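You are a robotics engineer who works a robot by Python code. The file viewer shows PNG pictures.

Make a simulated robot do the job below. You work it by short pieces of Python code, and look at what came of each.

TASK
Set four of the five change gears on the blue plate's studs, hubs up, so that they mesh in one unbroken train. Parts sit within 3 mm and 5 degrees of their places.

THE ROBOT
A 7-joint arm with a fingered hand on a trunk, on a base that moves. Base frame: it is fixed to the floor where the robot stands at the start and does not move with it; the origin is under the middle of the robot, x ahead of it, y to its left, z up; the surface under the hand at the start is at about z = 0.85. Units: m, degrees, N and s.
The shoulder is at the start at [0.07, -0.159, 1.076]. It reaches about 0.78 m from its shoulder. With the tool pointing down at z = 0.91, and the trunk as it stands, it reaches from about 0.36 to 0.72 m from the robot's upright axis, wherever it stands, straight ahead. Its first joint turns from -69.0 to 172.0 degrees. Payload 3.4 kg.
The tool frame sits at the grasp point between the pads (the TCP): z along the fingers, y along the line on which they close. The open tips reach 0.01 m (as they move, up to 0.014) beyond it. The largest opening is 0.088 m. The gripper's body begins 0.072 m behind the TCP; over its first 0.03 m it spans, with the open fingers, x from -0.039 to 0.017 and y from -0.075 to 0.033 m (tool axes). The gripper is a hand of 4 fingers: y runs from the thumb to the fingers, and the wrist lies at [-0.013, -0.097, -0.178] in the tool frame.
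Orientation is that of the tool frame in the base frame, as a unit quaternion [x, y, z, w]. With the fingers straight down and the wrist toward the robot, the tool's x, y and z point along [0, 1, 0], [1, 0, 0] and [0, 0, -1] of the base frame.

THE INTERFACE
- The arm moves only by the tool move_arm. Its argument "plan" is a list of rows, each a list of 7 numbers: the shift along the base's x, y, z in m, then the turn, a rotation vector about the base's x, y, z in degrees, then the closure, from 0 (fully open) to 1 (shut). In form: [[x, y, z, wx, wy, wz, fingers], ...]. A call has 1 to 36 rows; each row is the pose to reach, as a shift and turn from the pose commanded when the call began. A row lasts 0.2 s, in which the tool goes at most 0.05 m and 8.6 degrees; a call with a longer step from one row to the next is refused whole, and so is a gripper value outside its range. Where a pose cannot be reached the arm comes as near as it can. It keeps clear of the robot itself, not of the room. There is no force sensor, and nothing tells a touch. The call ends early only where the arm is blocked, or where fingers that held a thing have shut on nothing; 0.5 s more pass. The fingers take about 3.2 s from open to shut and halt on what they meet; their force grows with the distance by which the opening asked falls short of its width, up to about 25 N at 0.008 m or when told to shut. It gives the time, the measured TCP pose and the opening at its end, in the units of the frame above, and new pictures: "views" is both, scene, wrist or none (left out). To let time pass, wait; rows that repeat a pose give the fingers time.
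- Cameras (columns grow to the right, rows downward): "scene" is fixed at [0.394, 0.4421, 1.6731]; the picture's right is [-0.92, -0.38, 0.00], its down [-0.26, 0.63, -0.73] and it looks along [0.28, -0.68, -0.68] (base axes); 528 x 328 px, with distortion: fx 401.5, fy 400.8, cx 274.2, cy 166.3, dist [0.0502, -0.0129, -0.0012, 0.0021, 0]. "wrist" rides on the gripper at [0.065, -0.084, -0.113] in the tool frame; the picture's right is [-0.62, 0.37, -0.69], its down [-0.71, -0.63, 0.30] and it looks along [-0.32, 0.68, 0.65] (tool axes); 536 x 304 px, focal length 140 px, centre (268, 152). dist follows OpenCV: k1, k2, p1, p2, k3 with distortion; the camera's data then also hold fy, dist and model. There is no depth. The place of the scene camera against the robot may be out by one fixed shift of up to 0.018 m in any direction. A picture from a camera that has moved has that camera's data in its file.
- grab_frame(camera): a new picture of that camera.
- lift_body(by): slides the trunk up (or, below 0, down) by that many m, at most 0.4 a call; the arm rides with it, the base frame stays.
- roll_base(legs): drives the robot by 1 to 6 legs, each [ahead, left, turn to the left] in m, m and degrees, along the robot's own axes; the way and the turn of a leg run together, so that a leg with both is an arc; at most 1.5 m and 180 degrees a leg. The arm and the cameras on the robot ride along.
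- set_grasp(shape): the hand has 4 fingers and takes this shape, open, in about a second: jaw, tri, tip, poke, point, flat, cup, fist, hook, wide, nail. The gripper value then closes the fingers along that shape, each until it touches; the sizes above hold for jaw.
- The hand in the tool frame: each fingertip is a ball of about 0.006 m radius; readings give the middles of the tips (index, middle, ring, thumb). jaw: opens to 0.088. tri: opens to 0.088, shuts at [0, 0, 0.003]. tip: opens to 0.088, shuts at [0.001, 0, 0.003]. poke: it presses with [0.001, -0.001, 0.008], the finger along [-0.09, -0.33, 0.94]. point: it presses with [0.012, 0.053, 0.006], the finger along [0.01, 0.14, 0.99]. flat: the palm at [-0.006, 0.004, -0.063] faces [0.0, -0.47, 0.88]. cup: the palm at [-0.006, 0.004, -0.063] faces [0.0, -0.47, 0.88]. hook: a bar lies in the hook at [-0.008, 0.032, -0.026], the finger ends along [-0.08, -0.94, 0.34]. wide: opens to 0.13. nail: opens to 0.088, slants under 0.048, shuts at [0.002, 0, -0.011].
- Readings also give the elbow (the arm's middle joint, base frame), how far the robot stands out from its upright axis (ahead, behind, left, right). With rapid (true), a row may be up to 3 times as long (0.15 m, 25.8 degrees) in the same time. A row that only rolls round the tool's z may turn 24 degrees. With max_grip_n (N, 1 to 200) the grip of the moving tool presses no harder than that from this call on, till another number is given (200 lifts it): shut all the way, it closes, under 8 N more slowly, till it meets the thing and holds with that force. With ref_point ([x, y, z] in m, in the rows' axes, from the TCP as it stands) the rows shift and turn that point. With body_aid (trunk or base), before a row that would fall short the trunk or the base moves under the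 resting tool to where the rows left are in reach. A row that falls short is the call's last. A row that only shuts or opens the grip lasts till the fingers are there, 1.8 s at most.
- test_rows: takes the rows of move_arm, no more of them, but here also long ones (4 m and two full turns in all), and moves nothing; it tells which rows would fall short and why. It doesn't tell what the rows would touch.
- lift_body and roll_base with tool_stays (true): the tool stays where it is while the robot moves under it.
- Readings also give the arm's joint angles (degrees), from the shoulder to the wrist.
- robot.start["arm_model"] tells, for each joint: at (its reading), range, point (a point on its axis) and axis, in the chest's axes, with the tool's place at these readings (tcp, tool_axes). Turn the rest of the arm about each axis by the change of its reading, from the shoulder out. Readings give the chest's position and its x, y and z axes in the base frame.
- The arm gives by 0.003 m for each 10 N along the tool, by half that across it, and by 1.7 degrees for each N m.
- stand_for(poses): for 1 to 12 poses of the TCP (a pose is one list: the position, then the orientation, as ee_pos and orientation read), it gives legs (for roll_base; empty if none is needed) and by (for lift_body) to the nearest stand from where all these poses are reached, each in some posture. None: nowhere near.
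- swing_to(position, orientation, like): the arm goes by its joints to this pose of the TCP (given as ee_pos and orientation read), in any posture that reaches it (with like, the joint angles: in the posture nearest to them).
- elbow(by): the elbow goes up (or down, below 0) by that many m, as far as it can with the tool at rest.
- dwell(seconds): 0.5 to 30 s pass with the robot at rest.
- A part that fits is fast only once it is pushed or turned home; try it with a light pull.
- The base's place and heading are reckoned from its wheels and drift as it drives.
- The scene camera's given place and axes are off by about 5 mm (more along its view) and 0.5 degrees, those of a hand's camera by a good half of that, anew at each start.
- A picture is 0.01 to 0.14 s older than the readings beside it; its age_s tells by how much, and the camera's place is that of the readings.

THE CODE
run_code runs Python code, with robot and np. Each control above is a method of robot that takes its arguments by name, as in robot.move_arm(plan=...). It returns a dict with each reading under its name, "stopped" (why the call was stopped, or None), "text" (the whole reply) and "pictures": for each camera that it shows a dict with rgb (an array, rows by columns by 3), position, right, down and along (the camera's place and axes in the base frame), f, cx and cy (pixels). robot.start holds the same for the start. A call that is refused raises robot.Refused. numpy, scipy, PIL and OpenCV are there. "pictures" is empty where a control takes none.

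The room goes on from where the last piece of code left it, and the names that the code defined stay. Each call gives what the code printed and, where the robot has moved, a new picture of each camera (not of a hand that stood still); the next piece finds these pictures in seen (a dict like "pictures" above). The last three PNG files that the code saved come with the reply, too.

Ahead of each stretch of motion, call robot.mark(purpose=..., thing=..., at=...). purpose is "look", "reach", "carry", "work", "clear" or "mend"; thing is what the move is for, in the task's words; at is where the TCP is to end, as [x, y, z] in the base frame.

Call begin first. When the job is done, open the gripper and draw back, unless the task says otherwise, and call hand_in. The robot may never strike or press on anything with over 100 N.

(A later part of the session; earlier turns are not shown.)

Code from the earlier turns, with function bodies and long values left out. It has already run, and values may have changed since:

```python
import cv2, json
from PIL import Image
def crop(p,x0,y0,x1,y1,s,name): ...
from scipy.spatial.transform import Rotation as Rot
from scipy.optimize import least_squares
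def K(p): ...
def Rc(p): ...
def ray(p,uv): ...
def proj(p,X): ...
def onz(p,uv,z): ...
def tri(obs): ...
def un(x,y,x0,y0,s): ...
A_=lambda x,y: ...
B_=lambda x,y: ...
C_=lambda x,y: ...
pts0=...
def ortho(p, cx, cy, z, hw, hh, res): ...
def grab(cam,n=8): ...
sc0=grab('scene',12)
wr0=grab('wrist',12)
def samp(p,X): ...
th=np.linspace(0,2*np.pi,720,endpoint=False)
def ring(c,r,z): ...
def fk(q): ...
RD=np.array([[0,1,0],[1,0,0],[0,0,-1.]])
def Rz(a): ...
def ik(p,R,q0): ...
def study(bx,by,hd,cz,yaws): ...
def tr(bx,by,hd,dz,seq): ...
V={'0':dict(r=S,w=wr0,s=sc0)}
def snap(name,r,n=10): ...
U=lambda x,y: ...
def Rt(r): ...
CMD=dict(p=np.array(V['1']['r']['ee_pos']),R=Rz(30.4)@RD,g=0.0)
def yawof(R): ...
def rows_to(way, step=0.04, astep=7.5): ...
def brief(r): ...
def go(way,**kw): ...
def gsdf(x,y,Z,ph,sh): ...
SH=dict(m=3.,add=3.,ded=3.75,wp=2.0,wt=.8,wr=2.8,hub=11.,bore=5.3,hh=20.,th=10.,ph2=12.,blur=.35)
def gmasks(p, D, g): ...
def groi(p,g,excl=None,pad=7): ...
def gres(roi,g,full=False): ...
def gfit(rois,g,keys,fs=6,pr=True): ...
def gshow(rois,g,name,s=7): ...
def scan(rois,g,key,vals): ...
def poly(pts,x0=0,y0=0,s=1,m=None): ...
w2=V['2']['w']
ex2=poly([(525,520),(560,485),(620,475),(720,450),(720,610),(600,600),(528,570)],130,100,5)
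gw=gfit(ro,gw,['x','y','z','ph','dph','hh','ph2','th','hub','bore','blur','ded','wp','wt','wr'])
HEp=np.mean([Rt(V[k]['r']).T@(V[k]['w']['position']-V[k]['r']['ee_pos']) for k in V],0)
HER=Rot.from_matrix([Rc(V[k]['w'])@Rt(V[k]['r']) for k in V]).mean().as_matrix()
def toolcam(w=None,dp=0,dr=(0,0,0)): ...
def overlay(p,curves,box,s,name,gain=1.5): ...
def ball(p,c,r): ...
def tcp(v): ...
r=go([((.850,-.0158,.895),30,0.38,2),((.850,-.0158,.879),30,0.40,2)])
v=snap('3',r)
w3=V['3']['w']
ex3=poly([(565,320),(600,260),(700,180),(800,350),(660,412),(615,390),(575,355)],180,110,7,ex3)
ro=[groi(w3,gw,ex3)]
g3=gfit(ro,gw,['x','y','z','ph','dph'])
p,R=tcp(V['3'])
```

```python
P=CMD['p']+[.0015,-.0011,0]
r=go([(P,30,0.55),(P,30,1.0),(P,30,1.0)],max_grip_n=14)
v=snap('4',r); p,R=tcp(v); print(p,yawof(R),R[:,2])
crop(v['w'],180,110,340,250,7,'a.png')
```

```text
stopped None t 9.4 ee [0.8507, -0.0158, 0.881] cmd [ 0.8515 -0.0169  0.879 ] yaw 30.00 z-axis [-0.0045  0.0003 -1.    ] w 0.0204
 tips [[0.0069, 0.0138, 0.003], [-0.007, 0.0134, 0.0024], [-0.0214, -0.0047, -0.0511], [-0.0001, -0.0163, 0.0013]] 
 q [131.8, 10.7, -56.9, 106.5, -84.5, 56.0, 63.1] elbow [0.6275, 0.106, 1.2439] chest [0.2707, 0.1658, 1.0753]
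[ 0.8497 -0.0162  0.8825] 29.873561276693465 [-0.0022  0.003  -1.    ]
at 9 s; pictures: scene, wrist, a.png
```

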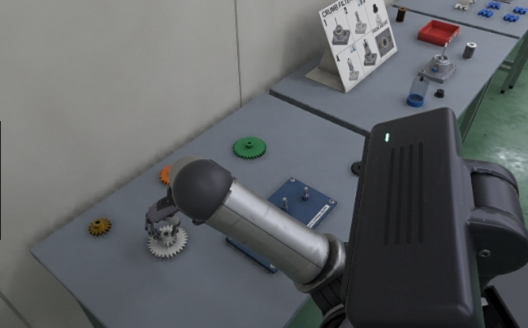

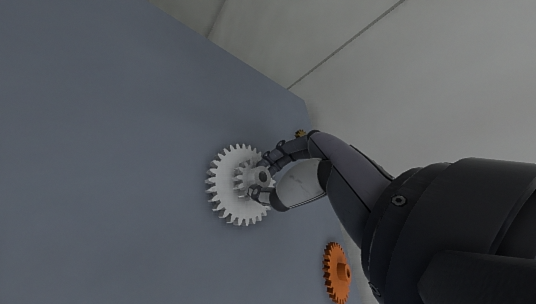

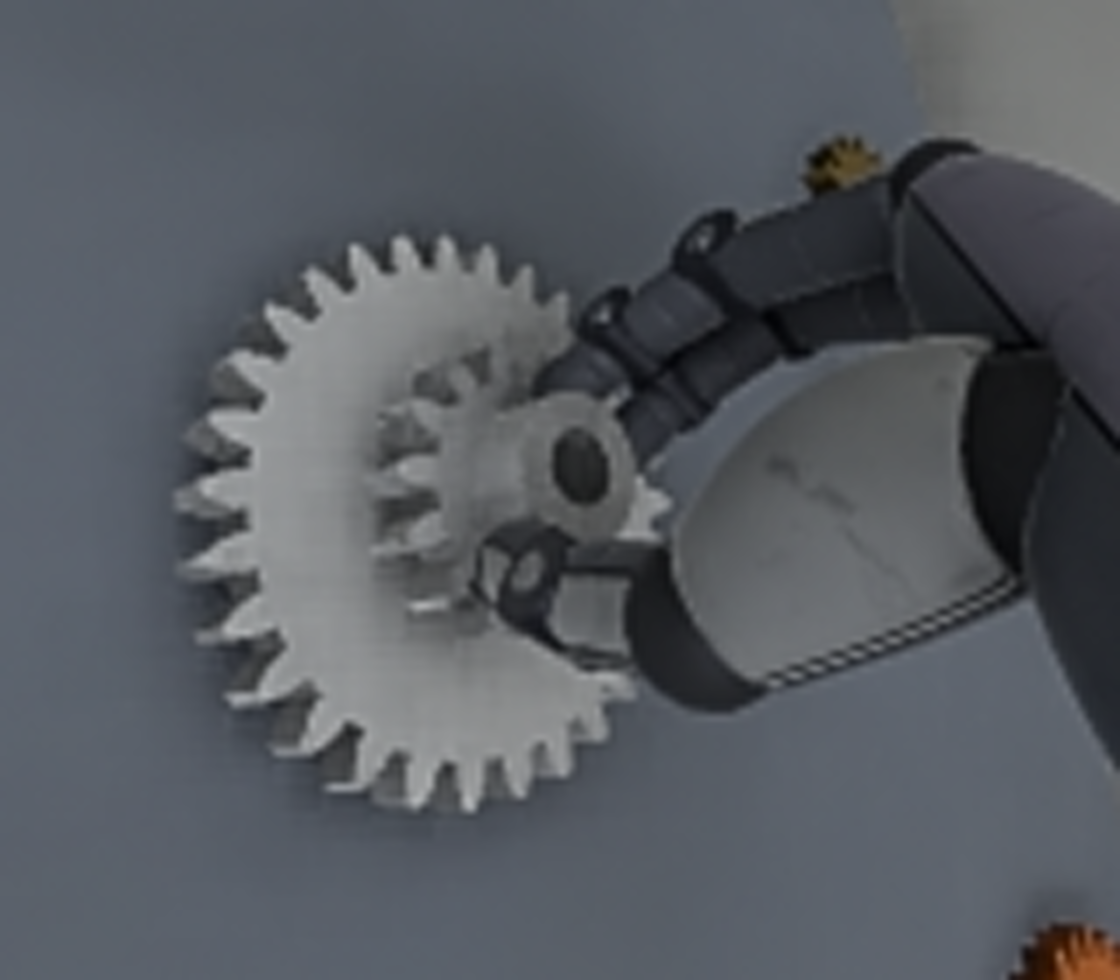

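```python
exH=poly([(455,590),(465,535),(520,505),(560,520),(590,530),(665,530),(680,450),(900,450),(900,800),(660,720),(630,685),(570,680),(480,630)],180,110,7)
exH=poly([(520,395),(545,350),(580,290),(700,180),(800,350),(660,470),(635,470),(605,405),(570,395)],180,110,7,exH)
def C3(g): return np.array([g['x'],g['y'],g['z']])
def AXg(g): return Rot.from_rotvec(np.radians([g.get('rx',0),g.get('ry',0),0])).apply([0,0,1.])
def inhand(v,g):
    p,R=tcp(v); h=dict(c=R.T@(C3(g)-p*1000),a=R.T@AXg(g),ph=g['ph']-yawof(R)); print('in tool',h); return h
def fromhand(v,h,g):
    p,R=tcp(v); c=p*1000+R@h['c']; a=R@h['a']
    return dict(g,x=c[0],y=c[1],z=c[2],rx=-np.degrees(a[1]),ry=np.degrees(a[0]),ph=h['ph']+yawof(R))
P6=['x','y','z','ph','rx','ry']
g4=gfit([groi(V['4']['w'],g3,exH)],g3,P6); hw=inhand(V['4'],g4)
ST={k:onz(wr0,pts0[k][1],z) for k,z in[('sA',.889),('sB',.901),('sC',.901),('sD',.901),('c1',.8625),('c2',.8625),('c3',.8625),('c4',.8625)]}
print(ST)
def camat(p,yaw):
    R=Rz(yaw)@RD; M=HER@R.T; return dict(w3,position=np.array(p)+R@HEp,right=M[0],down=M[1],along=M[2])
for p,y in[((.70,-.105,.97),30),((.67,-.12,.97),30),((.66,-.13,.97),25),((.65,-.135,.97),20),((.612,-.157,.945),30),((.612,-.157,.945),20)]:
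    c=camat(p,y); print(p,y,{k:tuple(proj(c,X).round().astype(int).tolist()) for k,X in ST.items()})
```

```text
{'x': 851.52, 'y': -15.47, 'z': 883.99, 'ph': 2.47, 'rx': 0.12, 'ry': 0.24, 'cost': 19.8}
in tool {'c': array([-0.2159,  1.9342, -1.5433]), 'a': array([-0.0001,  0.0021, -1.    ]), 'ph': np.float64(-27.3996687194152)}
{'sA': array([ 0.6533, -0.1025,  0.889 ]), 'sB': array([ 0.6117, -0.1571,  0.901 ]), 'sC': array([ 0.623 , -0.2155,  0.901 ]), 'sD': array([ 0.5856, -0.2728,  0.901 ]), 'c1': array([ 0.7121, -0.0808,  0.8625]), 'c2': array([ 0.5863, -0.0457,  0.8625]), 'c3': array([ 0.5161, -0.2906,  0.8625]), 'c4': array([ 0.6423, -0.3252,  0.8625])}
(0.7, -0.105, 0.97) 30 {'sA': (190, 201), 'sB': (165, 278), 'sC': (199, 330), 'sD': (172, 472), 'c1': (218, 174), 'c2': (92, 179), 'c3': (8, 680), 'c4': (233, 388)}
(0.67, -0.12, 0.97) 30 {'sA': (209, 181), 'sB': (194, 240), 'sC': (222, 285), 'sD': (206, 388), 'c1': (230, 161), 'c2': (129, 158), 'c3': (93, 520), 'c4': (248, 344)}
(0.66, -0.13, 0.97) 25 {'sA': (212, 173), 'sB': (204, 228), 'sC': (233, 266), 'sD': (226, 351), 'c1': (230, 153), 'c2': (132, 155), 'c3': (141, 456), 'c4': (259, 315)}
(0.65, -0.135, 0.97) 20 {'sA': (215, 167), 'sB': (213, 220), 'sC': (242, 252), 'sD': (243, 324), 'c1': (230, 147), 'c2': (135, 155), 'c3': (177, 413), 'c4': (268, 294)}
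(0.612, -0.157, 0.945) 30 {'sA': (243, 143), 'sB': (238, 184), 'sC': (260, 223), 'sD': (255, 294), 'c1': (254, 134), 'c2': (180, 118), 'c3': (180, 372), 'c4': (277, 284)}
(0.612, -0.157, 0.945) 20 {'sA': (237, 140), 'sB': (238, 184), 'sC': (264, 217), 'sD': (268, 280), 'c1': (246, 127), 'c2': (165, 123), 'c3': (212, 354), 'c4': (285, 264)}
at 9 s; pictures: none, as the robot has not moved
```

```python
robot.mark(purpose='carry',thing='white compound change gear',at=[0.612,-0.157,0.897])
P=CMD['p']
r=go([(P+[0,0,.008],30,1),(P+[-.003,-.002,.035],30,1),((.82,-.035,.95),29,1),((.68,-.119,.968),25,1,5)])
v=snap('5',r); p,R=tcp(v); print(p,yawof(R),R[:,2])
crop(v['w'],80,110,340,304,5,'a.png')
g5=fromhand(v,hw,g4); g5=gfit([groi(v['w'],g5,exH,pad=3)],g5,P6); h5=inhand(v,g5)
```

```text
stopped None t 11.8 ee [0.6828, -0.1167, 0.9687] cmd [ 0.68  -0.119  0.968] yaw 25.32 z-axis [-0.0034  0.0021 -1.    ] w 0.0152
 tips [[0.0082, 0.0133, 0.0037], [-0.0081, 0.0109, 0.0027], [-0.021, -0.0028, -0.0551], [-0.0003, -0.0166, 0.0018]] 
 q [151.6, 8.6, -88.7, 126.2, -105.3, 69.6, 51.8] elbow [0.5589, 0.0704, 1.3149] chest [0.2702, 0.1646, 1.0753]
[ 0.6828 -0.1187  0.9695] 25.215561674623732 [-0.0023  0.0023 -1.    ]
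{'x': 684.38, 'y': -117.18, 'z': 970.37, 'ph': -0.09, 'rx': -0.39, 'ry': 1.67, 'cost': 26.62}
in tool {'c': array([ 0.6912,  2.0233, -0.8306]), 'a': array([-0.0032,  0.0283, -0.9996]), 'ph': np.float64(-25.30459345512783)}
at 12 s; pictures: scene, wrist, a.png
```

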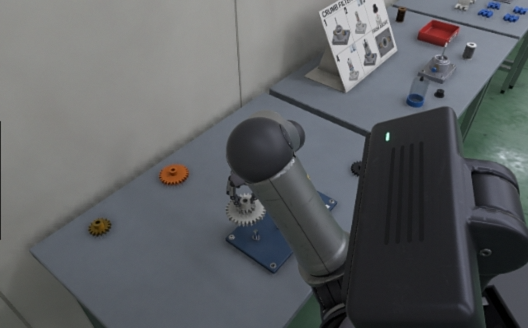

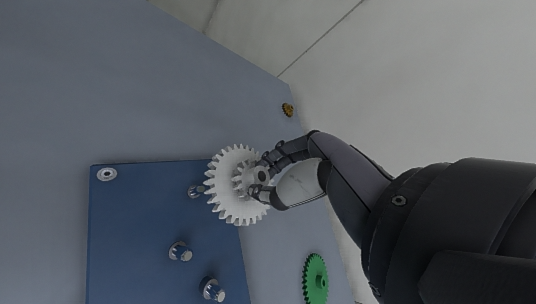

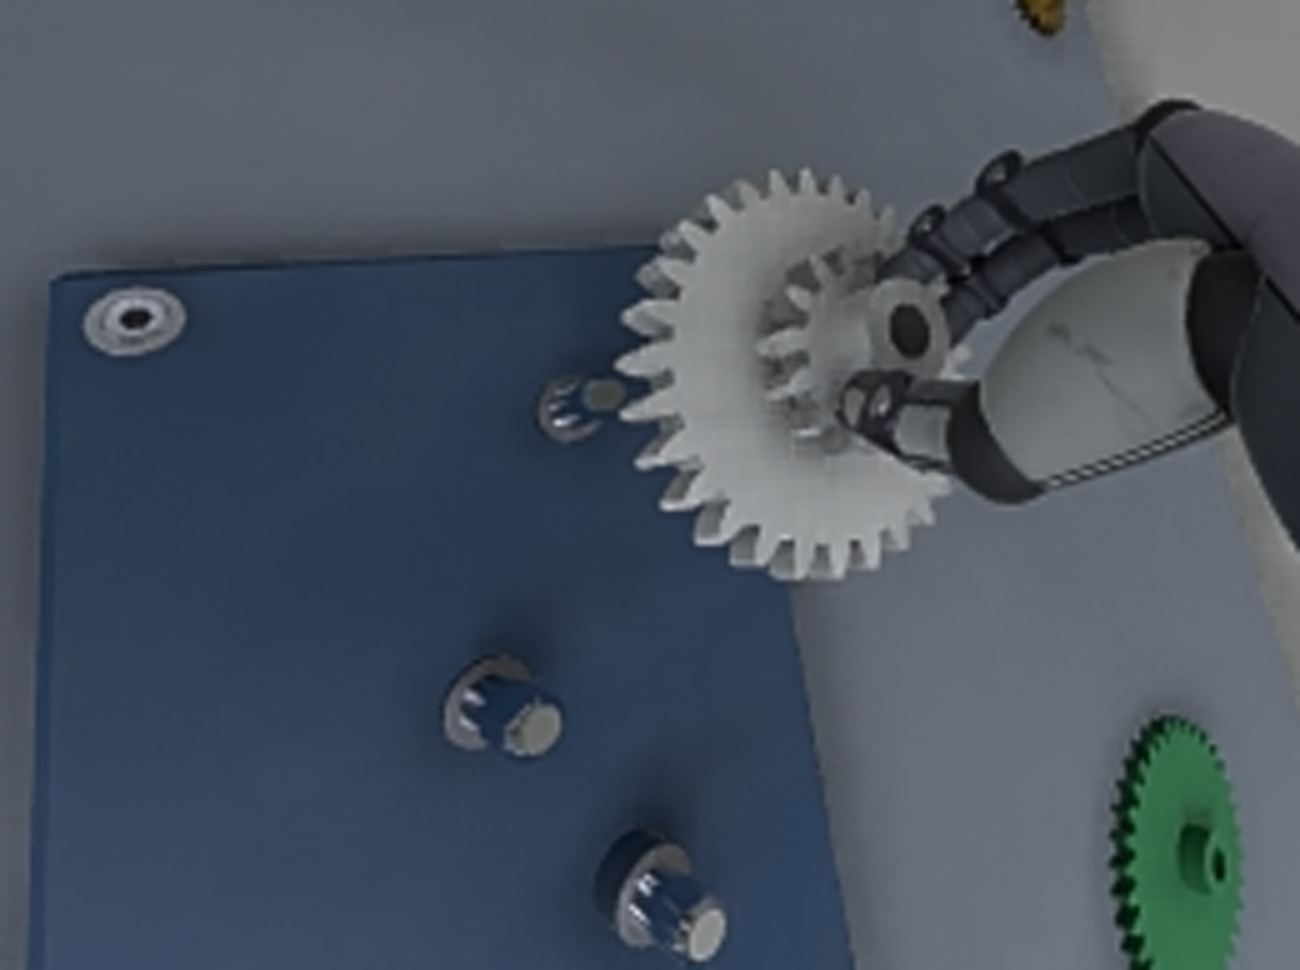

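```python
w5=grab('wrist',24); V['5']['w']=w5
def tile(p,cs,h,s,name,gain=1.8,curves=None):
    out=[]
    im=np.pad(p['rgbf'],((h,h),(h,h),(0,0)))
    for u,v_ in cs:
        u,v_=int(u),int(v_)
        c=np.clip(cv2.resize(im[v_:v_+2*h,u:u+2*h],None,fx=s,fy=s,interpolation=cv2.INTER_CUBIC)*gain,0,255).astype(np.uint8)
        for X in curves or []:
            uv=(proj(p,X)-[u-h,v_-h]+.5)*s-.5
            cv2.polylines(c,[np.round(uv*16).astype(np.int32)],False,(255,0,0),1,cv2.LINE_AA,4)
        out.append(c)
    while len(out)%2: out.append(out[0]*0)
    Image.fromarray(np.vstack([np.hstack(out[i:i+2]) for i in range(0,len(out),2)])).save(name)
tile(w5,[(196,191),(180,251),(212,288),(107,174)],18,16,'a.png')
tile(wr0,[(177,54),(181,73),(200,88),(205,108)],12,24,'b.png')
```

```text
at 12 s; pictures: a.png, b.png
```

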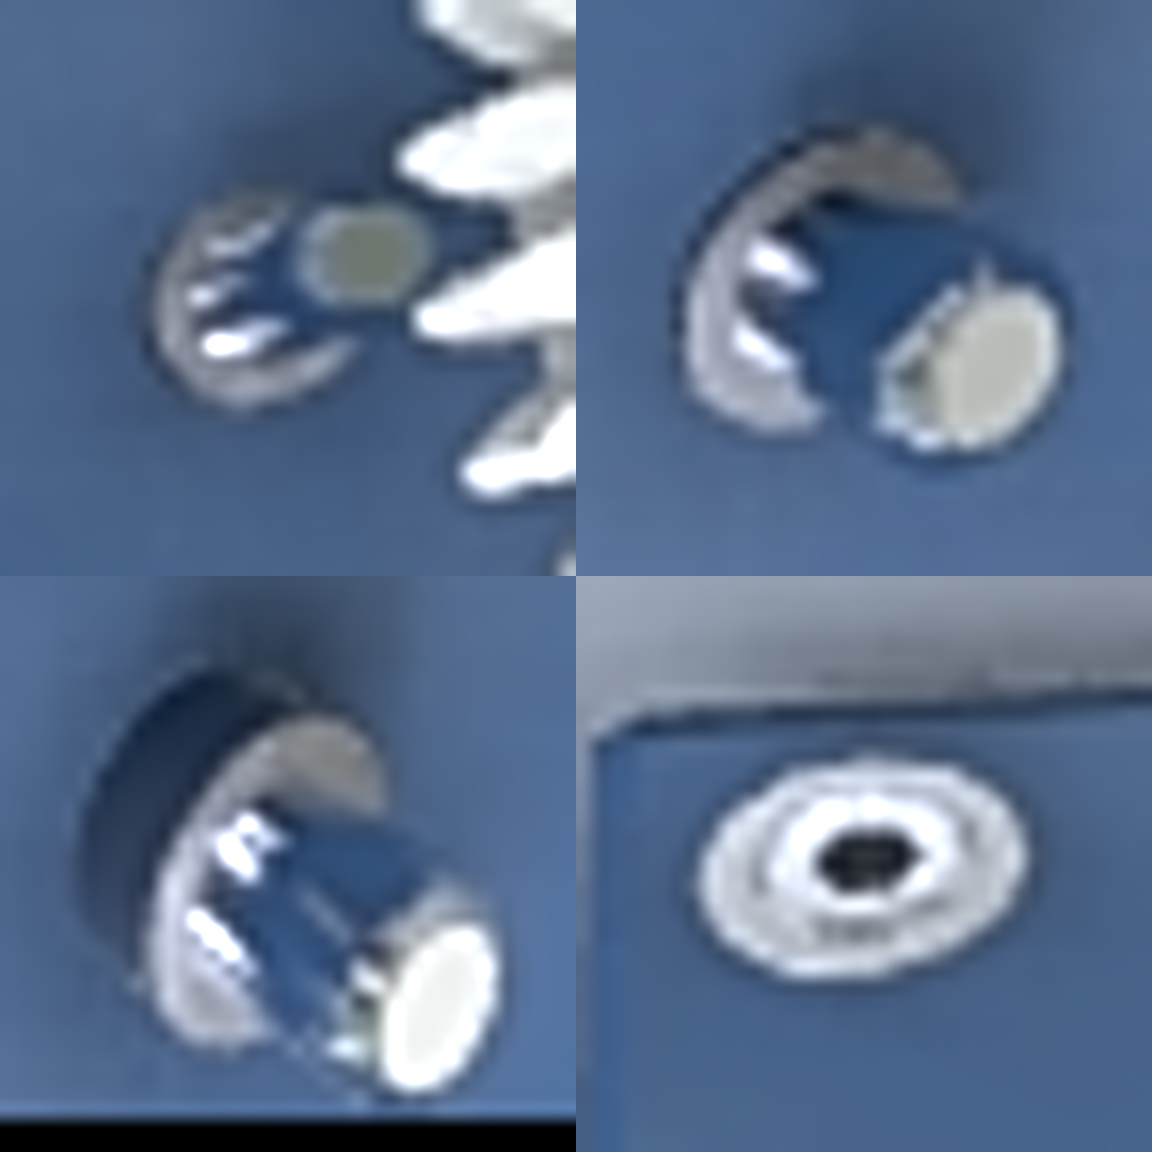

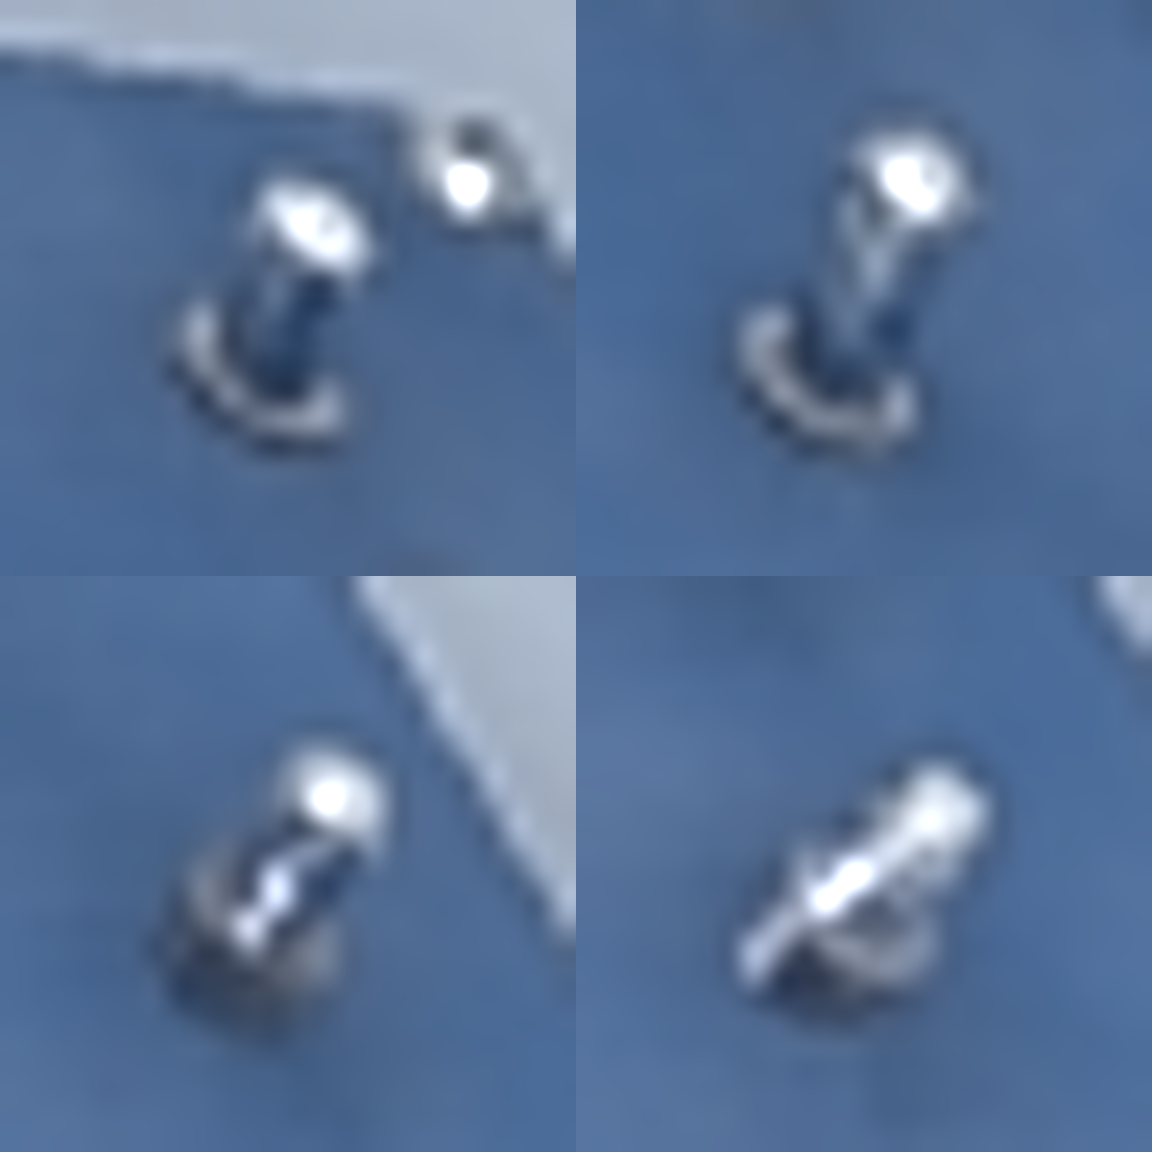

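```python
_gm=gmasks
def smasks(p,D,g):
    o=p['position']*1000-[g['x'],g['y'],g['z']]; d=D
    def at(z):
        s=(z-o[2])/d[...,2]; return o[0]+s*d[...,0],o[1]+s*d[...,1]
    x0,y0=at(-g['L']/2); xa,xb=np.gradient(x0); ya,yb=np.gradient(y0); fp=np.sqrt(np.abs(xa*yb-xb*ya))*g['blur']
    sg=lambda f:1/(1+np.exp(np.clip(f/fp,-30,30)))
    rr=lambda z:np.hypot(*at(z))
    L=[sg(rr(0)-g['rt']),sg(np.min([rr(-g['ch']*t)-(g['rt']+(g['rs']-g['rt'])*t) for t in np.linspace(0,1,4)],0)),
       sg(np.min([rr(z) for z in np.linspace(-g['ch'],-g['L'],14)],0)-g['rs']),sg(rr(-g['L'])-g['rc']),
       sg(np.min([rr(z) for z in np.linspace(-g['L'],-g['L']-g['hc'],6)],0)-g['rc'])]
    M=[];cov=np.zeros_like(x0)
    for l in L:
        n=np.maximum(cov,l); M.append(n-cov); cov=n
    M.append(1-cov)
    return M,x0*4,y0*4
def gmasks(p,D,g): return smasks(p,D,g) if 'rs' in g else _gm(p,D,g)
def scurves(g):
    c=np.array([g['x'],g['y']])/1000
    return [ring(c,r/1000,(g['z']-z)/1000) for r,z in[(g['rt'],0),(g['rs'],g['ch']),(g['rs'],g['L']),(g['rc'],g['L']),(g['rc'],g['L']+g['hc'])]]
def sroi(p,g,excl=None,inner=True):
    uv=proj(p,np.vstack(scurves(g))); H,W=p['rgb'].shape[:2]
    m=np.zeros((H,W),np.uint8); cv2.fillConvexPoly(m,cv2.convexHull(np.round(uv).astype(np.int32)),1); m=cv2.dilate(m,np.ones((7,7),np.uint8))
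    if excl is not None: m[excl>0]=0
    ys,xs=np.nonzero(m); x0,x1,y0,y1=xs.min(),xs.max()+1,ys.min(),ys.max()+1
    X,Y=np.meshgrid(np.arange(x0,x1),np.arange(y0,y1))
    D=ray(p,np.c_[X.ravel(),Y.ravel()]).reshape(X.shape+(3,)); mm=m[y0:y1,x0:x1]>0
    if inner: mm&=~((smasks(p,D,g)[0][2]>.9)&(p['rgbf'][y0:y1,x0:x1,0]>55))
    return dict(p=p,D=D,m=mm,im=p['rgbf'][y0:y1,x0:x1])
def gearmask(p,g,dil=3):
    ro=groi(p,g); M=gmasks(p,ro['D'],g)[0][-1]<.5
    uv=np.round(proj(p,p['position']+ro['D'][M])).astype(int); m=np.zeros((304,536),np.uint8); m[uv[:,1],uv[:,0]]=1
    return cv2.dilate(m,np.ones((dil,dil),np.uint8))
top5={'sA':un(377,255,178,173,16),'sB':un(996-576,365,162,233,16),'sC':un(440,1007-576,194,270,16),'c2':un(866-576,860-576,89,156,16)}
top0={'sA':un(320,225,165,42,24),'sB':un(918-576,175,169,61,24),'sC':un(338,795-576,188,76,24),'sD':un(943-576,805-576,193,96,24)}
SS={}
for k,L,hc in[('sA',26,2),('sB',38,2),('sC',26,14)]:
    X,e=tri([(wr0,top0[k]),(w5,top5[k])]); print(k,X,e); X=onz(w5,top5[k],X[2])*1000
    g=dict(x=X[0],y=X[1],z=X[2],L=L,hc=hc,rt=4.,rs=5.8,ch=3.,rc=9.,blur=.2)
    for it in range(2): g=gfit([sroi(w5,g,gearmask(w5,g5))],g,['x','y','L','rt','rs','ch','rc','hc'],pr=it==1)
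    SS[k]=g
print(np.linalg.norm((C3(SS['sA'])-C3(SS['sB']))[:2]),np.linalg.norm((C3(SS['sC'])-C3(SS['sB']))[:2]))
tile(w5,[(196,191),(180,251),(212,288)],18,16,'a.png',curves=sum([scurves(g) for g in SS.values()],[]))
```

```text
sA [ 0.6523 -0.1043  0.8917] [array([0.02, 0.  ]), array([-0.03, -0.01])]
{'x': 652.43, 'y': -104.49, 'L': 24.8, 'rt': 4.06, 'rs': 4.79, 'ch': 4.96, 'rc': 9.11, 'hc': 5.41, 'cost': 13.11}
sB [ 0.6108 -0.1581  0.9033] [array([0.13, 0.02]), array([-0.35, -0.01])]
{'x': 610.85, 'y': -158.36, 'L': 38.25, 'rt': 4.0, 'rs': 5.22, 'ch': 2.51, 'rc': 8.94, 'hc': 4.53, 'cost': 14.61}
sC [ 0.6222 -0.2163  0.9032] [array([ 0.09, -0.01]), array([-0.23,  0.02])]
{'x': 622.42, 'y': -216.31, 'L': 25.67, 'rt': 4.04, 'rs': 4.98, 'ch': 3.21, 'rc': 8.99, 'hc': 15.28, 'cost': 16.2}
68.04418360572872 59.091825536225514
at 12 s; pictures: a.png
```

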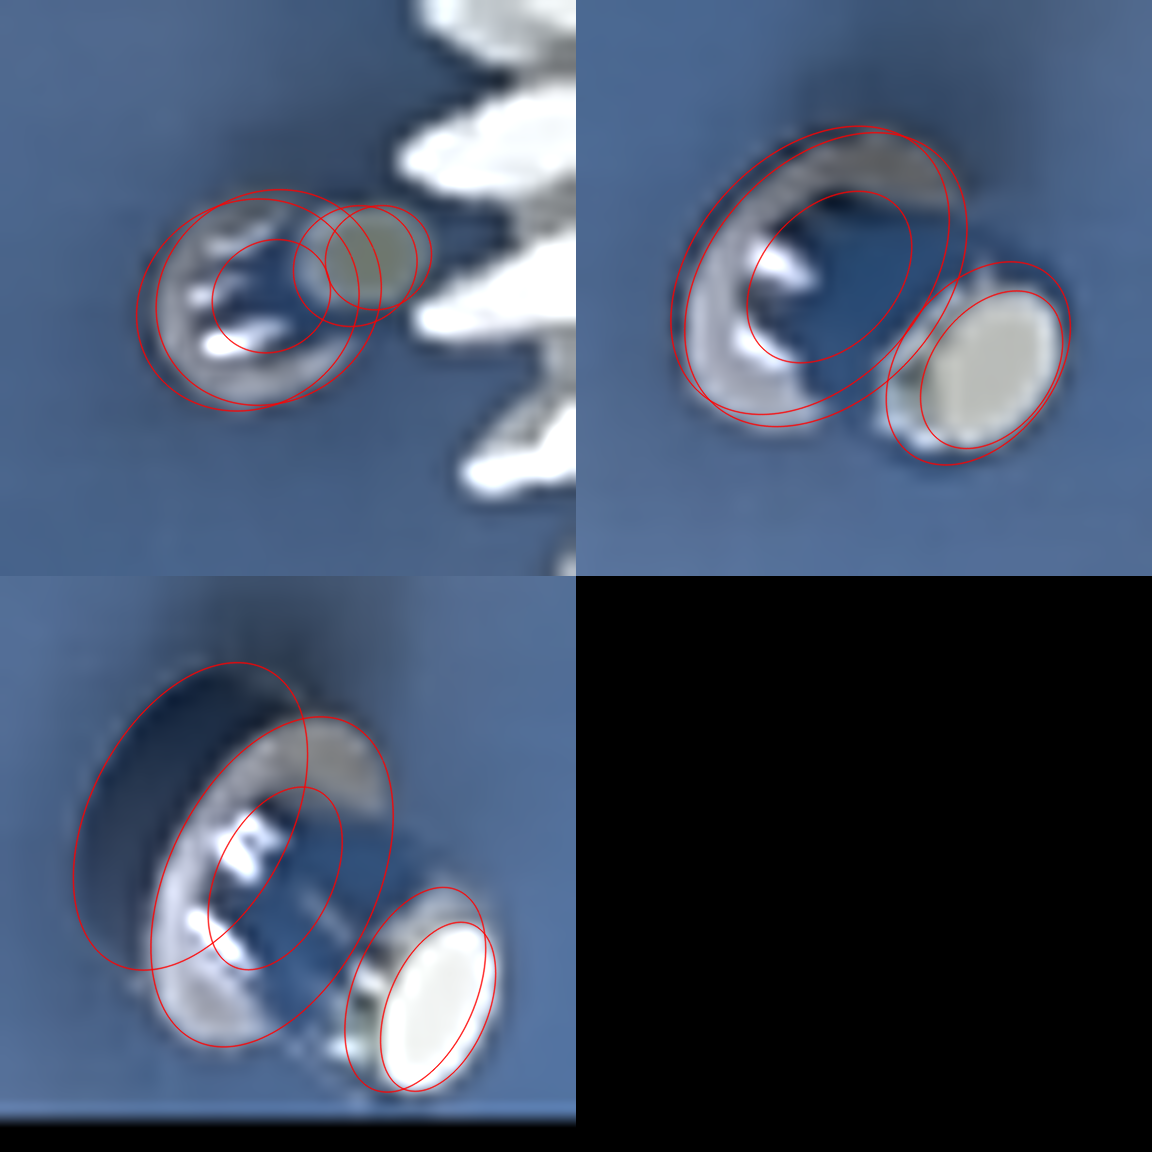

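```python
OBS={}
def gobs(vk,name,g,ex=None,p=None):
    p=p or V[vk]['w']; ro=[groi(p,g,ex)]
    g=gfit(ro,g,['x','y'],pr=False); ro=[groi(p,g,ex)]
    g,_=scan(ro,g,'ph',np.linspace(0,360/g['Z'],10)) if 'Z2' not in g else (g,0)
    g=gfit(ro,g,['x','y','ph'],pr=False); g=gfit(ro,g,['x','y','z','ph'],pr=False)
    c=C3(g)-[0,0,26 if 'Z2' in g else 14]; OBS[vk,name]=(proj(p,c/1000),.12); print(vk,name,c,round(g['ph'],2),round(g['cost'],1)); return g
GG=dict(white=dict(g3),orange=dict(SH,x=967,y=-221.5,z=871,ph=1.1,Z=26),brass=dict(SH,x=1035,y=14,z=871,ph=1.1,Z=16),black=dict(SH,x=473.5,y=-456,z=871,ph=6.6,Z=20),green=dict(SH,x=818,y=-416,z=871,ph=0,Z=32))
for vk,n,ex in[('0','white',None),('1','white',None),('2','white',ex2),('3','white',ex3),('0','orange',None),('1','orange',None),('2','orange',None),('3','orange',None),('4','orange',None),('0','brass',None),('1','brass',None),('5','brass',None),('0','green',None),('5','green',None),('0','black',None)]:
    gobs(vk,n,GG[n],ex)
for n in GG:
    c=onz(sc0,pts0[n][0],GG[n]['z']/1000)*1000; gobs('s',n,dict(GG[n],x=c[0],y=c[1],blur=.4),p=sc0)
for k in SS: OBS['5',k]=(proj(w5,C3(SS[k])/1000),.2); OBS['5',k+'c']=(proj(w5,(C3(SS[k])-[0,0,SS[k]['L']])/1000),.2)
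for k in top0: OBS['0',k]=(top0[k],.25); OBS['s',k]=(pts0[k][0],.3)
for k in('c1','c2','c3','c4'): OBS['0',k]=(pts0[k][1],.5); OBS['s',k]=(pts0[k][0],.4)
OBS['5','c2']=(top5['c2'],.2); OBS['1','c1']=(un(1053,149,0,235,7),.2)
```

```text
0 white [850.7273 -13.4788 858.0077] 1.38 18.1
1 white [850.118  -14.4207 859.3386] 1.3 16.9
2 white [849.7079 -14.9582 857.5012] 1.16 14.6
3 white [850.0625 -15.9847 858.0078] 1.23 24.2
0 orange [ 968.6059 -219.9035  857.    ] 1.59 12.9
1 orange [ 970.0036 -222.4317  854.9268] 1.15 17.8
2 orange [ 967.4487 -222.2957  856.5963] 1.03 16.0
3 orange [ 967.5518 -222.5655  857.9355] 1.19 18.0
4 orange [ 966.8754 -222.5085  858.2629] 1.0 19.2
0 brass [1034.3156   14.1322  857.0001] 20.1 13.1
1 brass [1041.5974   14.2051  848.986 ] 1.01 7.3
5 brass [1045.1755   15.1948  850.3613] 0.23 12.6
0 green [ 817.3694 -414.8676  857.881 ] 0.06 11.3
5 green [ 815.2697 -414.729   856.7733] 5.02 13.4
0 black [ 476.9978 -457.963   849.2938] 6.58 8.0
s white [869.1472 -16.7222 858.0141] 1.04 12.4
s orange [ 992.501  -230.3331  853.7553] 1.16 11.5
s brass [1058.5237    9.8584  855.672 ] 1.03 6.7
s black [ 487.5798 -469.3577  847.9145] 7.07 12.2
s green [ 838.8405 -426.802   854.8032] 0.0 12.9
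at 12 s; pictures: none, as the robot has not moved
```

```python
def adj(p,dp,dr,he=None,df=0):
    M=Rc(p); pos=p['position'].copy()
    if he is not None:
        R=M.T@HER; pos=pos+R@he[:3]/1000; M=Rot.from_rotvec(np.radians(he[3:6])).as_matrix()@M
    M=M@Rot.from_rotvec(np.radians(dr)).as_matrix().T
    q={k:p[k] for k in p}; q.update(position=pos+np.array(dp)/1000,right=M[0],down=M[1],along=M[2],f=p['f']*(1+df/100))
    if 'fy' in q: q['fy']=p['fy']*(1+df/100)
    return q
XY0={k:ST[k][:2]*1000 for k in ST}; XY0.update({k:C3(GG[k])[:2] for k in GG})
def BA(gap_sd=.3,pr=True):
    vs=sorted({k[0] for k in OBS}); names=list(XY0)
    def unpack(x):
        i=0; xy={n:XY0[n]+x[2*j:2*j+2] for j,n in enumerate(names)}; i=2*len(names)
        zt,zs,zc,zcol,gap,df,dfs=x[i:i+7]; i+=7; he=x[i:i+6]; i+=6
        Pn={n:np.r_[xy[n],857.5+zt if n in GG else 862.5+zc if n[0]=='c' else 901+zs-(12 if n=='sA' else 0)] for n in names}
        for n in 'ABCD': Pn['s'+n+'c']=np.r_[xy['s'+n],863+zcol+(12 if n in'CD' else 0)]; Pn['g'+n]=Pn['s'+n+'c']+[0,0,10]
        cams={};pri=[he[:3]/2,he[3:]/.25,[(gap-.3)/gap_sd,df/.3,dfs/.5]]
        for v_ in vs:
            d=x[i:i+6]; i+=6
            if v_=='s': cams[v_]=adj(sc0,d[:3],d[3:],None,dfs); pri+=[d[:3]/10,d[3:]/.5]
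            else: cams[v_]=adj(V[v_]['w'],d[:3],d[3:],he,df); pri+=[d[:3]/([2,2,.6] if v_=='0' else .5),d[3:]/([.1,.1,.3] if v_=='0' else .08)]
        return Pn,cams,np.concatenate(pri),he,gap,df
    def f(x):
        Pn,cams,pri,he,gap,df=unpack(x)
        e=[(proj(cams[v_],Pn[n]/1000)-uv)/sd for (v_,n),(uv,sd) in OBS.items()]
        e+=[[(np.linalg.norm((Pn['s'+a]-Pn['s'+b])[:2])-d-gap)/.03 for a,b,d in[('A','B',69),('B','C',60),('C','D',69)]]]
        return np.concatenate(e+[pri])
    s=least_squares(f,np.zeros(2*len(names)+13+6*len(vs)),loss='soft_l1',f_scale=2,max_nfev=15)
    Pn,cams,pri,he,gap,df=unpack(s.x)
    if pr:
        print('cost',round(s.cost,1),'he',he,'gap %.2f df %.2f'%(gap,df)); print({n:Pn[n].round(2).tolist() for n in Pn if n[0]!='g' or n=='green'})
        print({k:(proj(cams[k[0]],Pn[k[1]]/1000)-uv).round(2).tolist() for k,(uv,sd) in OBS.items() if np.abs(proj(cams[k[0]],Pn[k[1]]/1000)-uv).max()>1.5*sd})
        print({v_:s.x[2*len(names)+13+6*j:][:6].round(2).tolist() for j,v_ in enumerate(vs)})
    return Pn,cams,he,df
Pn,cams,he,df=BA(5); Pn,cams,he,df=BA(.3)
```

```text
cost 42.3 he [ 0.5558  0.457   0.3351 -0.0057 -0.0691 -0.0791] gap -0.32 df -0.06
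{'sA': [654.08, -103.05, 889.5], 'sB': [611.87, -157.23, 901.5], 'sC': [623.43, -215.78, 901.5], 'sD': [585.57, -273.08, 901.5], 'c1': [711.7, -80.99, 862.34], 'c2': [585.57, -46.07, 862.34], 'c3': [516.15, -290.61, 862.34], 'c4': [642.27, -325.23, 862.34], 'white': [850.48, -14.86, 857.28], 'orange': [967.21, -221.47, 857.28], 'brass': [1034.62, 13.52, 857.28], 'black': [473.05, -455.92, 857.28], 'green': [817.89, -415.77, 857.28], 'sAc': [654.08, -103.05, 863.26], 'sBc': [611.87, -157.23, 863.26], 'sCc': [623.43, -215.78, 875.26], 'sDc': [585.57, -273.08, 875.26]}
{('0', 'white'): [0.01, 0.22], ('0', 'brass'): [0.03, -0.25], ('5', 'green'): [0.74, 0.01], ('s', 'brass'): [-0.27, -0.11], ('s', 'black'): [-0.19, -0.11], ('5', 'sAc'): [-0.33, 0.11], ('s', 'sA'): [0.54, 0.13], ('s', 'sB'): [0.53, 0.35], ('s', 'sC'): [0.51, 0.31], ('5', 'c2'): [0.02, -0.39]}
{'0': [-0.12, -0.02, -0.03, -0.07, 0.1, -0.02], '1': [-0.05, -0.13, -0.07, -0.07, 0.04, -0.11], '2': [0.19, -0.3, 0.01, -0.05, -0.05, 0.01], '3': [-0.03, 0.16, -0.09, 0.08, 0.03, 0.02], '4': [0.05, 0.13, -0.12, 0.09, 0.04, 0.07], '5': [0.08, 0.81, 0.02, -0.02, -0.13, -0.01], 's': [-0.12, -0.07, -0.04, 0.05, 0.88, -0.16]}
cost 22.2 he [ 0.9066  1.0864  0.4668  0.0897 -0.0502  0.0156] gap -0.14 df -0.13
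{'sA': [654.57, -103.1, 889.56], 'sB': [612.2, -157.39, 901.56], 'sC': [623.89, -216.09, 901.56], 'sD': [585.53, -273.28, 901.56], 'c1': [711.42, -81.16, 862.04], 'c2': [585.64, -46.55, 862.04], 'c3': [516.21, -290.62, 862.04], 'c4': [642.18, -325.21, 862.04], 'white': [850.57, -14.48, 857.21], 'orange': [967.51, -221.38, 857.21], 'brass': [1033.95, 13.32, 857.21], 'black': [472.59, -455.77, 857.21], 'green': [817.57, -415.58, 857.21], 'sAc': [654.57, -103.1, 863.68], 'sBc': [612.2, -157.39, 863.68], 'sCc': [623.89, -216.09, 875.68], 'sDc': [585.53, -273.28, 875.68]}
{('0', 'brass'): [-0.01, -0.24], ('s', 'green'): [-0.01, 0.19]}
{'0': [-0.56, -0.22, -0.01, 0.01, 0.01, -0.04], '1': [-0.1, -0.2, -0.13, -0.03, 0.04, -0.07], '2': [0.33, -0.35, 0.01, -0.01, -0.03, 0.01], '3': [0.01, 0.3, -0.17, 0.09, 0.04, -0.01], '4': [0.07, 0.27, -0.31, 0.09, 0.05, 0.05], '5': [0.21, 1.0, 0.4, -0.12, -0.13, 0.01], 's': [-0.35, -0.2, 0.0, 0.07, 0.87, -0.16]}
at 12 s; pictures: none, as the robot has not moved
```

```python
import types
_ls=least_squares
def gn(f,x0,it=6):
    x=x0.copy()
    for i in range(it):
        e=f(x)
        if i<3: J=np.stack([(f(x+1e-3*d)-e)/1e-3 for d in np.eye(len(x))],1)
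        w=(1+(e/2)**2)**-.25; x=x-np.linalg.lstsq(J*w[:,None],e*w,rcond=None)[0]
    e=f(x); return types.SimpleNamespace(x=x,cost=.5*e@e,J=J)
def BA2(*a,**k):
    global least_squares
    least_squares=lambda f,x0,**kw:gn(f,x0)
    try: return BA(*a,**k)
    finally: least_squares=_ls
OBS.pop(('5','green'))
Pn,cams,he,df=BA2(5); Pn,cams,he,df=BA2(.3)
```

```text
cost 12.3 he [-0.098   0.4227 -0.0962  0.0471 -0.0739 -0.0088] gap -0.24 df -0.32
{'sA': [654.07, -104.42, 890.26], 'sB': [611.8, -158.65, 902.26], 'sC': [623.46, -217.26, 902.26], 'sD': [585.24, -274.42, 902.26], 'c1': [710.97, -82.5, 862.53], 'c2': [585.26, -47.68, 862.53], 'c3': [515.59, -292.31, 862.53], 'c4': [641.15, -326.91, 862.53], 'white': [849.78, -15.67, 858.77], 'orange': [966.72, -222.3, 858.77], 'brass': [1033.0, 12.29, 858.77], 'black': [471.34, -457.09, 858.77], 'green': [817.08, -417.39, 858.77], 'sAc': [654.07, -104.42, 864.38], 'sBc': [611.8, -158.65, 864.38], 'sCc': [623.46, -217.26, 876.38], 'sDc': [585.24, -274.42, 876.38]}
{}
{'0': [-1.13, -1.18, -0.08, -0.01, -0.01, -0.04], '1': [-0.29, -0.3, -0.07, -0.05, 0.05, -0.05], '2': [0.14, -0.4, 0.14, -0.05, -0.03, 0.02], '3': [-0.14, 0.33, -0.05, 0.03, 0.02, -0.03], '4': [0.07, 0.21, -0.23, 0.04, 0.02, 0.03], '5': [0.29, 0.22, 0.28, 0.02, -0.06, 0.03], 's': [-1.45, -2.84, -2.02, 0.01, 0.8, -0.15]}
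cost 13.1 he [-0.4325  0.59   -0.0833  0.0483 -0.0611 -0.0255] gap 0.02 df -0.31
{'sA': [654.55, -104.65, 889.59], 'sB': [612.1, -159.07, 901.59], 'sC': [623.82, -217.94, 901.59], 'sD': [585.35, -275.25, 901.59], 'c1': [711.32, -82.79, 861.98], 'c2': [585.49, -47.76, 861.98], 'c3': [515.63, -292.99, 861.98], 'c4': [641.37, -327.65, 861.98], 'white': [850.3, -15.86, 858.33], 'orange': [967.33, -222.83, 858.33], 'brass': [1033.72, 12.1, 858.33], 'black': [471.22, -458.0, 858.33], 'green': [817.46, -418.24, 858.33], 'sAc': [654.55, -104.65, 863.56], 'sBc': [612.1, -159.07, 863.56], 'sCc': [623.82, -217.94, 875.56], 'sDc': [585.35, -275.25, 875.56]}
{}
{'0': [-1.66, -1.83, -0.06, -0.01, -0.02, -0.02], '1': [-0.27, -0.31, -0.02, -0.05, 0.04, -0.06], '2': [0.17, -0.39, 0.14, -0.05, -0.03, 0.01], '3': [-0.15, 0.34, -0.1, 0.03, 0.02, -0.02], '4': [0.07, 0.24, -0.27, 0.04, 0.02, 0.03], '5': [0.28, 0.22, 0.3, 0.01, -0.05, 0.02], 's': [-0.93, -1.85, -1.73, -0.03, 0.81, -0.18]}
at 12 s; pictures: none, as the robot has not moved
```

```python
def camof(vk): return adj(V[vk]['w'],[0,0,0],[0,0,0],he,df)
def align(g,target,dyaw=0,lev=1.0):
    # rigid motion that levels gear g, turns it by dyaw, puts its hub top at target (mm); applied to the commanded pose
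    a=AXg(g); rv=np.cross(a,[0,0,1])*lev; D=Rz(dyaw)@Rot.from_rotvec(rv).as_matrix()
    return np.array(target)/1000+D@(TCPnow-C3(g)/1000)+(CMD['p']-TCPnow), D@CMD['R']
g5=gfit([groi(cams['5'],g5,exH,pad=3)],g5,P6); TCPnow=tcp(V['5'])[0]
P,R=align(g5,[612,-158.9,945]); P=P+[.001,0,0]; print(P,yawof(R),R[:,2])
r=go([((P+[.02,.012,.008]),R,1,2),(P,R,1,2),(P,R,1)])
v=snap('6',r,20); p,R=tcp(v); print(p,yawof(R),R[:,2])
crop(v['w'],120,90,340,304,5,'a.png')
g6=fromhand(v,h5,g5); g6=gfit([groi(camof('6'),g6,exH,pad=3)],g6,P6); h6=inhand(v,g6)
```

```text
{'x': 685.2, 'y': -117.2, 'z': 971.19, 'ph': -0.15, 'rx': -0.42, 'ry': 1.61, 'cost': 26.21}
[ 0.6079 -0.1607  0.9417] 25.00423388632741 [ 0.028   0.0073 -0.9996]
stopped None t 13.2 ee [0.6085, -0.16, 0.9426] cmd [ 0.6079 -0.1607  0.9417] yaw 25.17 z-axis [ 0.0276  0.0062 -0.9996] w 0.0153
 tips [[0.0072, 0.0129, 0.0038], [-0.0081, 0.0109, 0.0027], [-0.021, -0.0028, -0.0551], [-0.0003, -0.0166, 0.0018]] 
 q [150.8, 21.1, -102.5, 128.2, -105.9, 78.6, 33.2] elbow [0.5768, 0.0136, 1.2962] chest [0.27, 0.1645, 1.075]
[ 0.6079 -0.1619  0.942 ] 25.10054347329081 [ 0.0266  0.005  -0.9996]
{'x': 609.76, 'y': -160.89, 'z': 943.39, 'ph': -1.25, 'rx': 0.04, 'ry': 0.27, 'cost': 27.33}
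in tool {'c': array([ 0.1081,  2.1369, -1.3862]), 'a': array([-0.0094,  0.0301, -0.9995]), 'ph': np.float64(-26.345939210273013)}
at 13 s; pictures: scene, wrist, a.png
```

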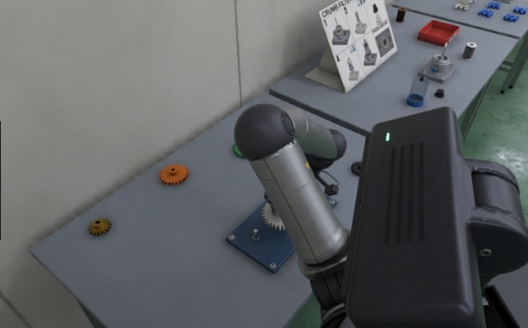

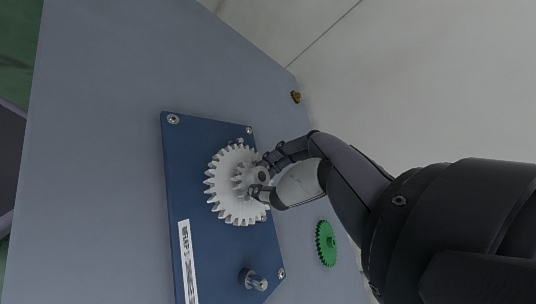

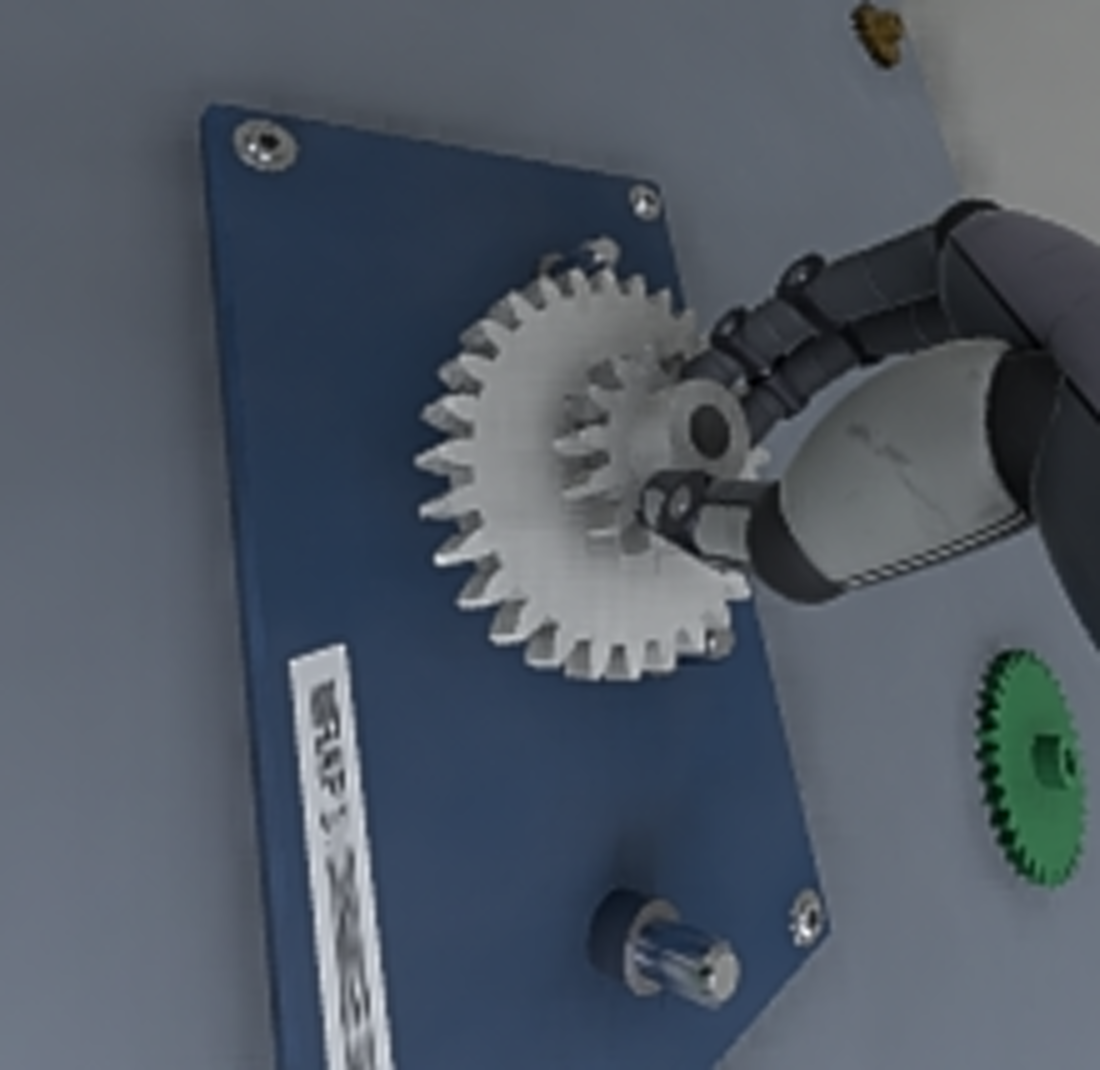

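```python
SD=dict(rt=4.,rs=5.4,ch=3.,rc=9.,blur=.2)
def stud(k): X=Pn[k]; return dict(SD,x=X[0],y=X[1],z=X[2],L=X[2]-Pn[k+'c'][2],hc=15. if k in('sC','sD') else 3.)
def tiles(p,names,h=10,s=20,name='a.png',gain=1.8,draw=True,ncol=3):
    out=[];org={}
    im=np.pad(p['rgbf'],((h,h),(h,h),(0,0)))
    for n in names:
        u,v_=np.round(proj(p,Pn[n]/1000)).astype(int)
        if not(0<=u<536 and 0<=v_<304): continue
        c=np.clip(cv2.resize(im[v_:v_+2*h,u:u+2*h],None,fx=s,fy=s,interpolation=cv2.INTER_CUBIC)*gain,0,255).astype(np.uint8)
        if draw:
            uv=(proj(p,ring(Pn[n]/1000,.002 if n[0]=='c' else .009 if n[-1]=='c' else .004,Pn[n][2]/1000))-[u-h,v_-h]+.5)*s-.5
            cv2.polylines(c,[np.round(uv*16).astype(np.int32)],False,(255,0,0),1,cv2.LINE_AA,4)
        cv2.putText(c,n,(5,20),0,.7,(255,255,0),2)
        i=len(out); org[n]=(u-h-(i%ncol)*2*h,v_-h-(i//ncol)*2*h,s); out.append(c)
    while len(out)%ncol: out.append(out[0]*0)
    Image.fromarray(np.vstack([np.hstack(out[i:i+ncol]) for i in range(0,len(out),ncol)])).save(name)
    print({n:((proj(p,Pn[n]/1000)-org[n][:2]+.5)*s-.5).round().tolist() for n in org}); return org
c6=camof('6')
g=stud('sD')
for it in range(2): g=gfit([sroi(c6,g)],g,['x','y','z','L','rs','ch'])
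OBS['6','sD']=(proj(c6,C3(g)/1000),.2); OBS['6','sDc']=(proj(c6,(C3(g)-[0,0,g['L']])/1000),.2)
tile(c6,[(252,280)],20,16,'b.png',curves=scurves(g))
org=tiles(c6,['c1','c2','c4','sA','sC','sD'])
gobs('6','green',GG['green'])
```

```text
{'x': 583.19, 'y': -273.4, 'z': 903.85, 'L': 25.47, 'rs': 5.75, 'ch': 3.01, 'cost': 14.4}
{'x': 582.86, 'y': -272.87, 'z': 904.43, 'L': 25.33, 'rs': 5.76, 'ch': 3.3, 'cost': 12.68}
{'c1': [216.0, 211.0], 'c2': [615.0, 202.0], 'c4': [1006.0, 211.0], 'sA': [217.0, 614.0], 'sC': [619.0, 605.0], 'sD': [1009.0, 604.0]}
6 green [ 813.1849 -415.8333  857.3338] 3.24 17.1
at 13 s; pictures: b.png, a.png
```

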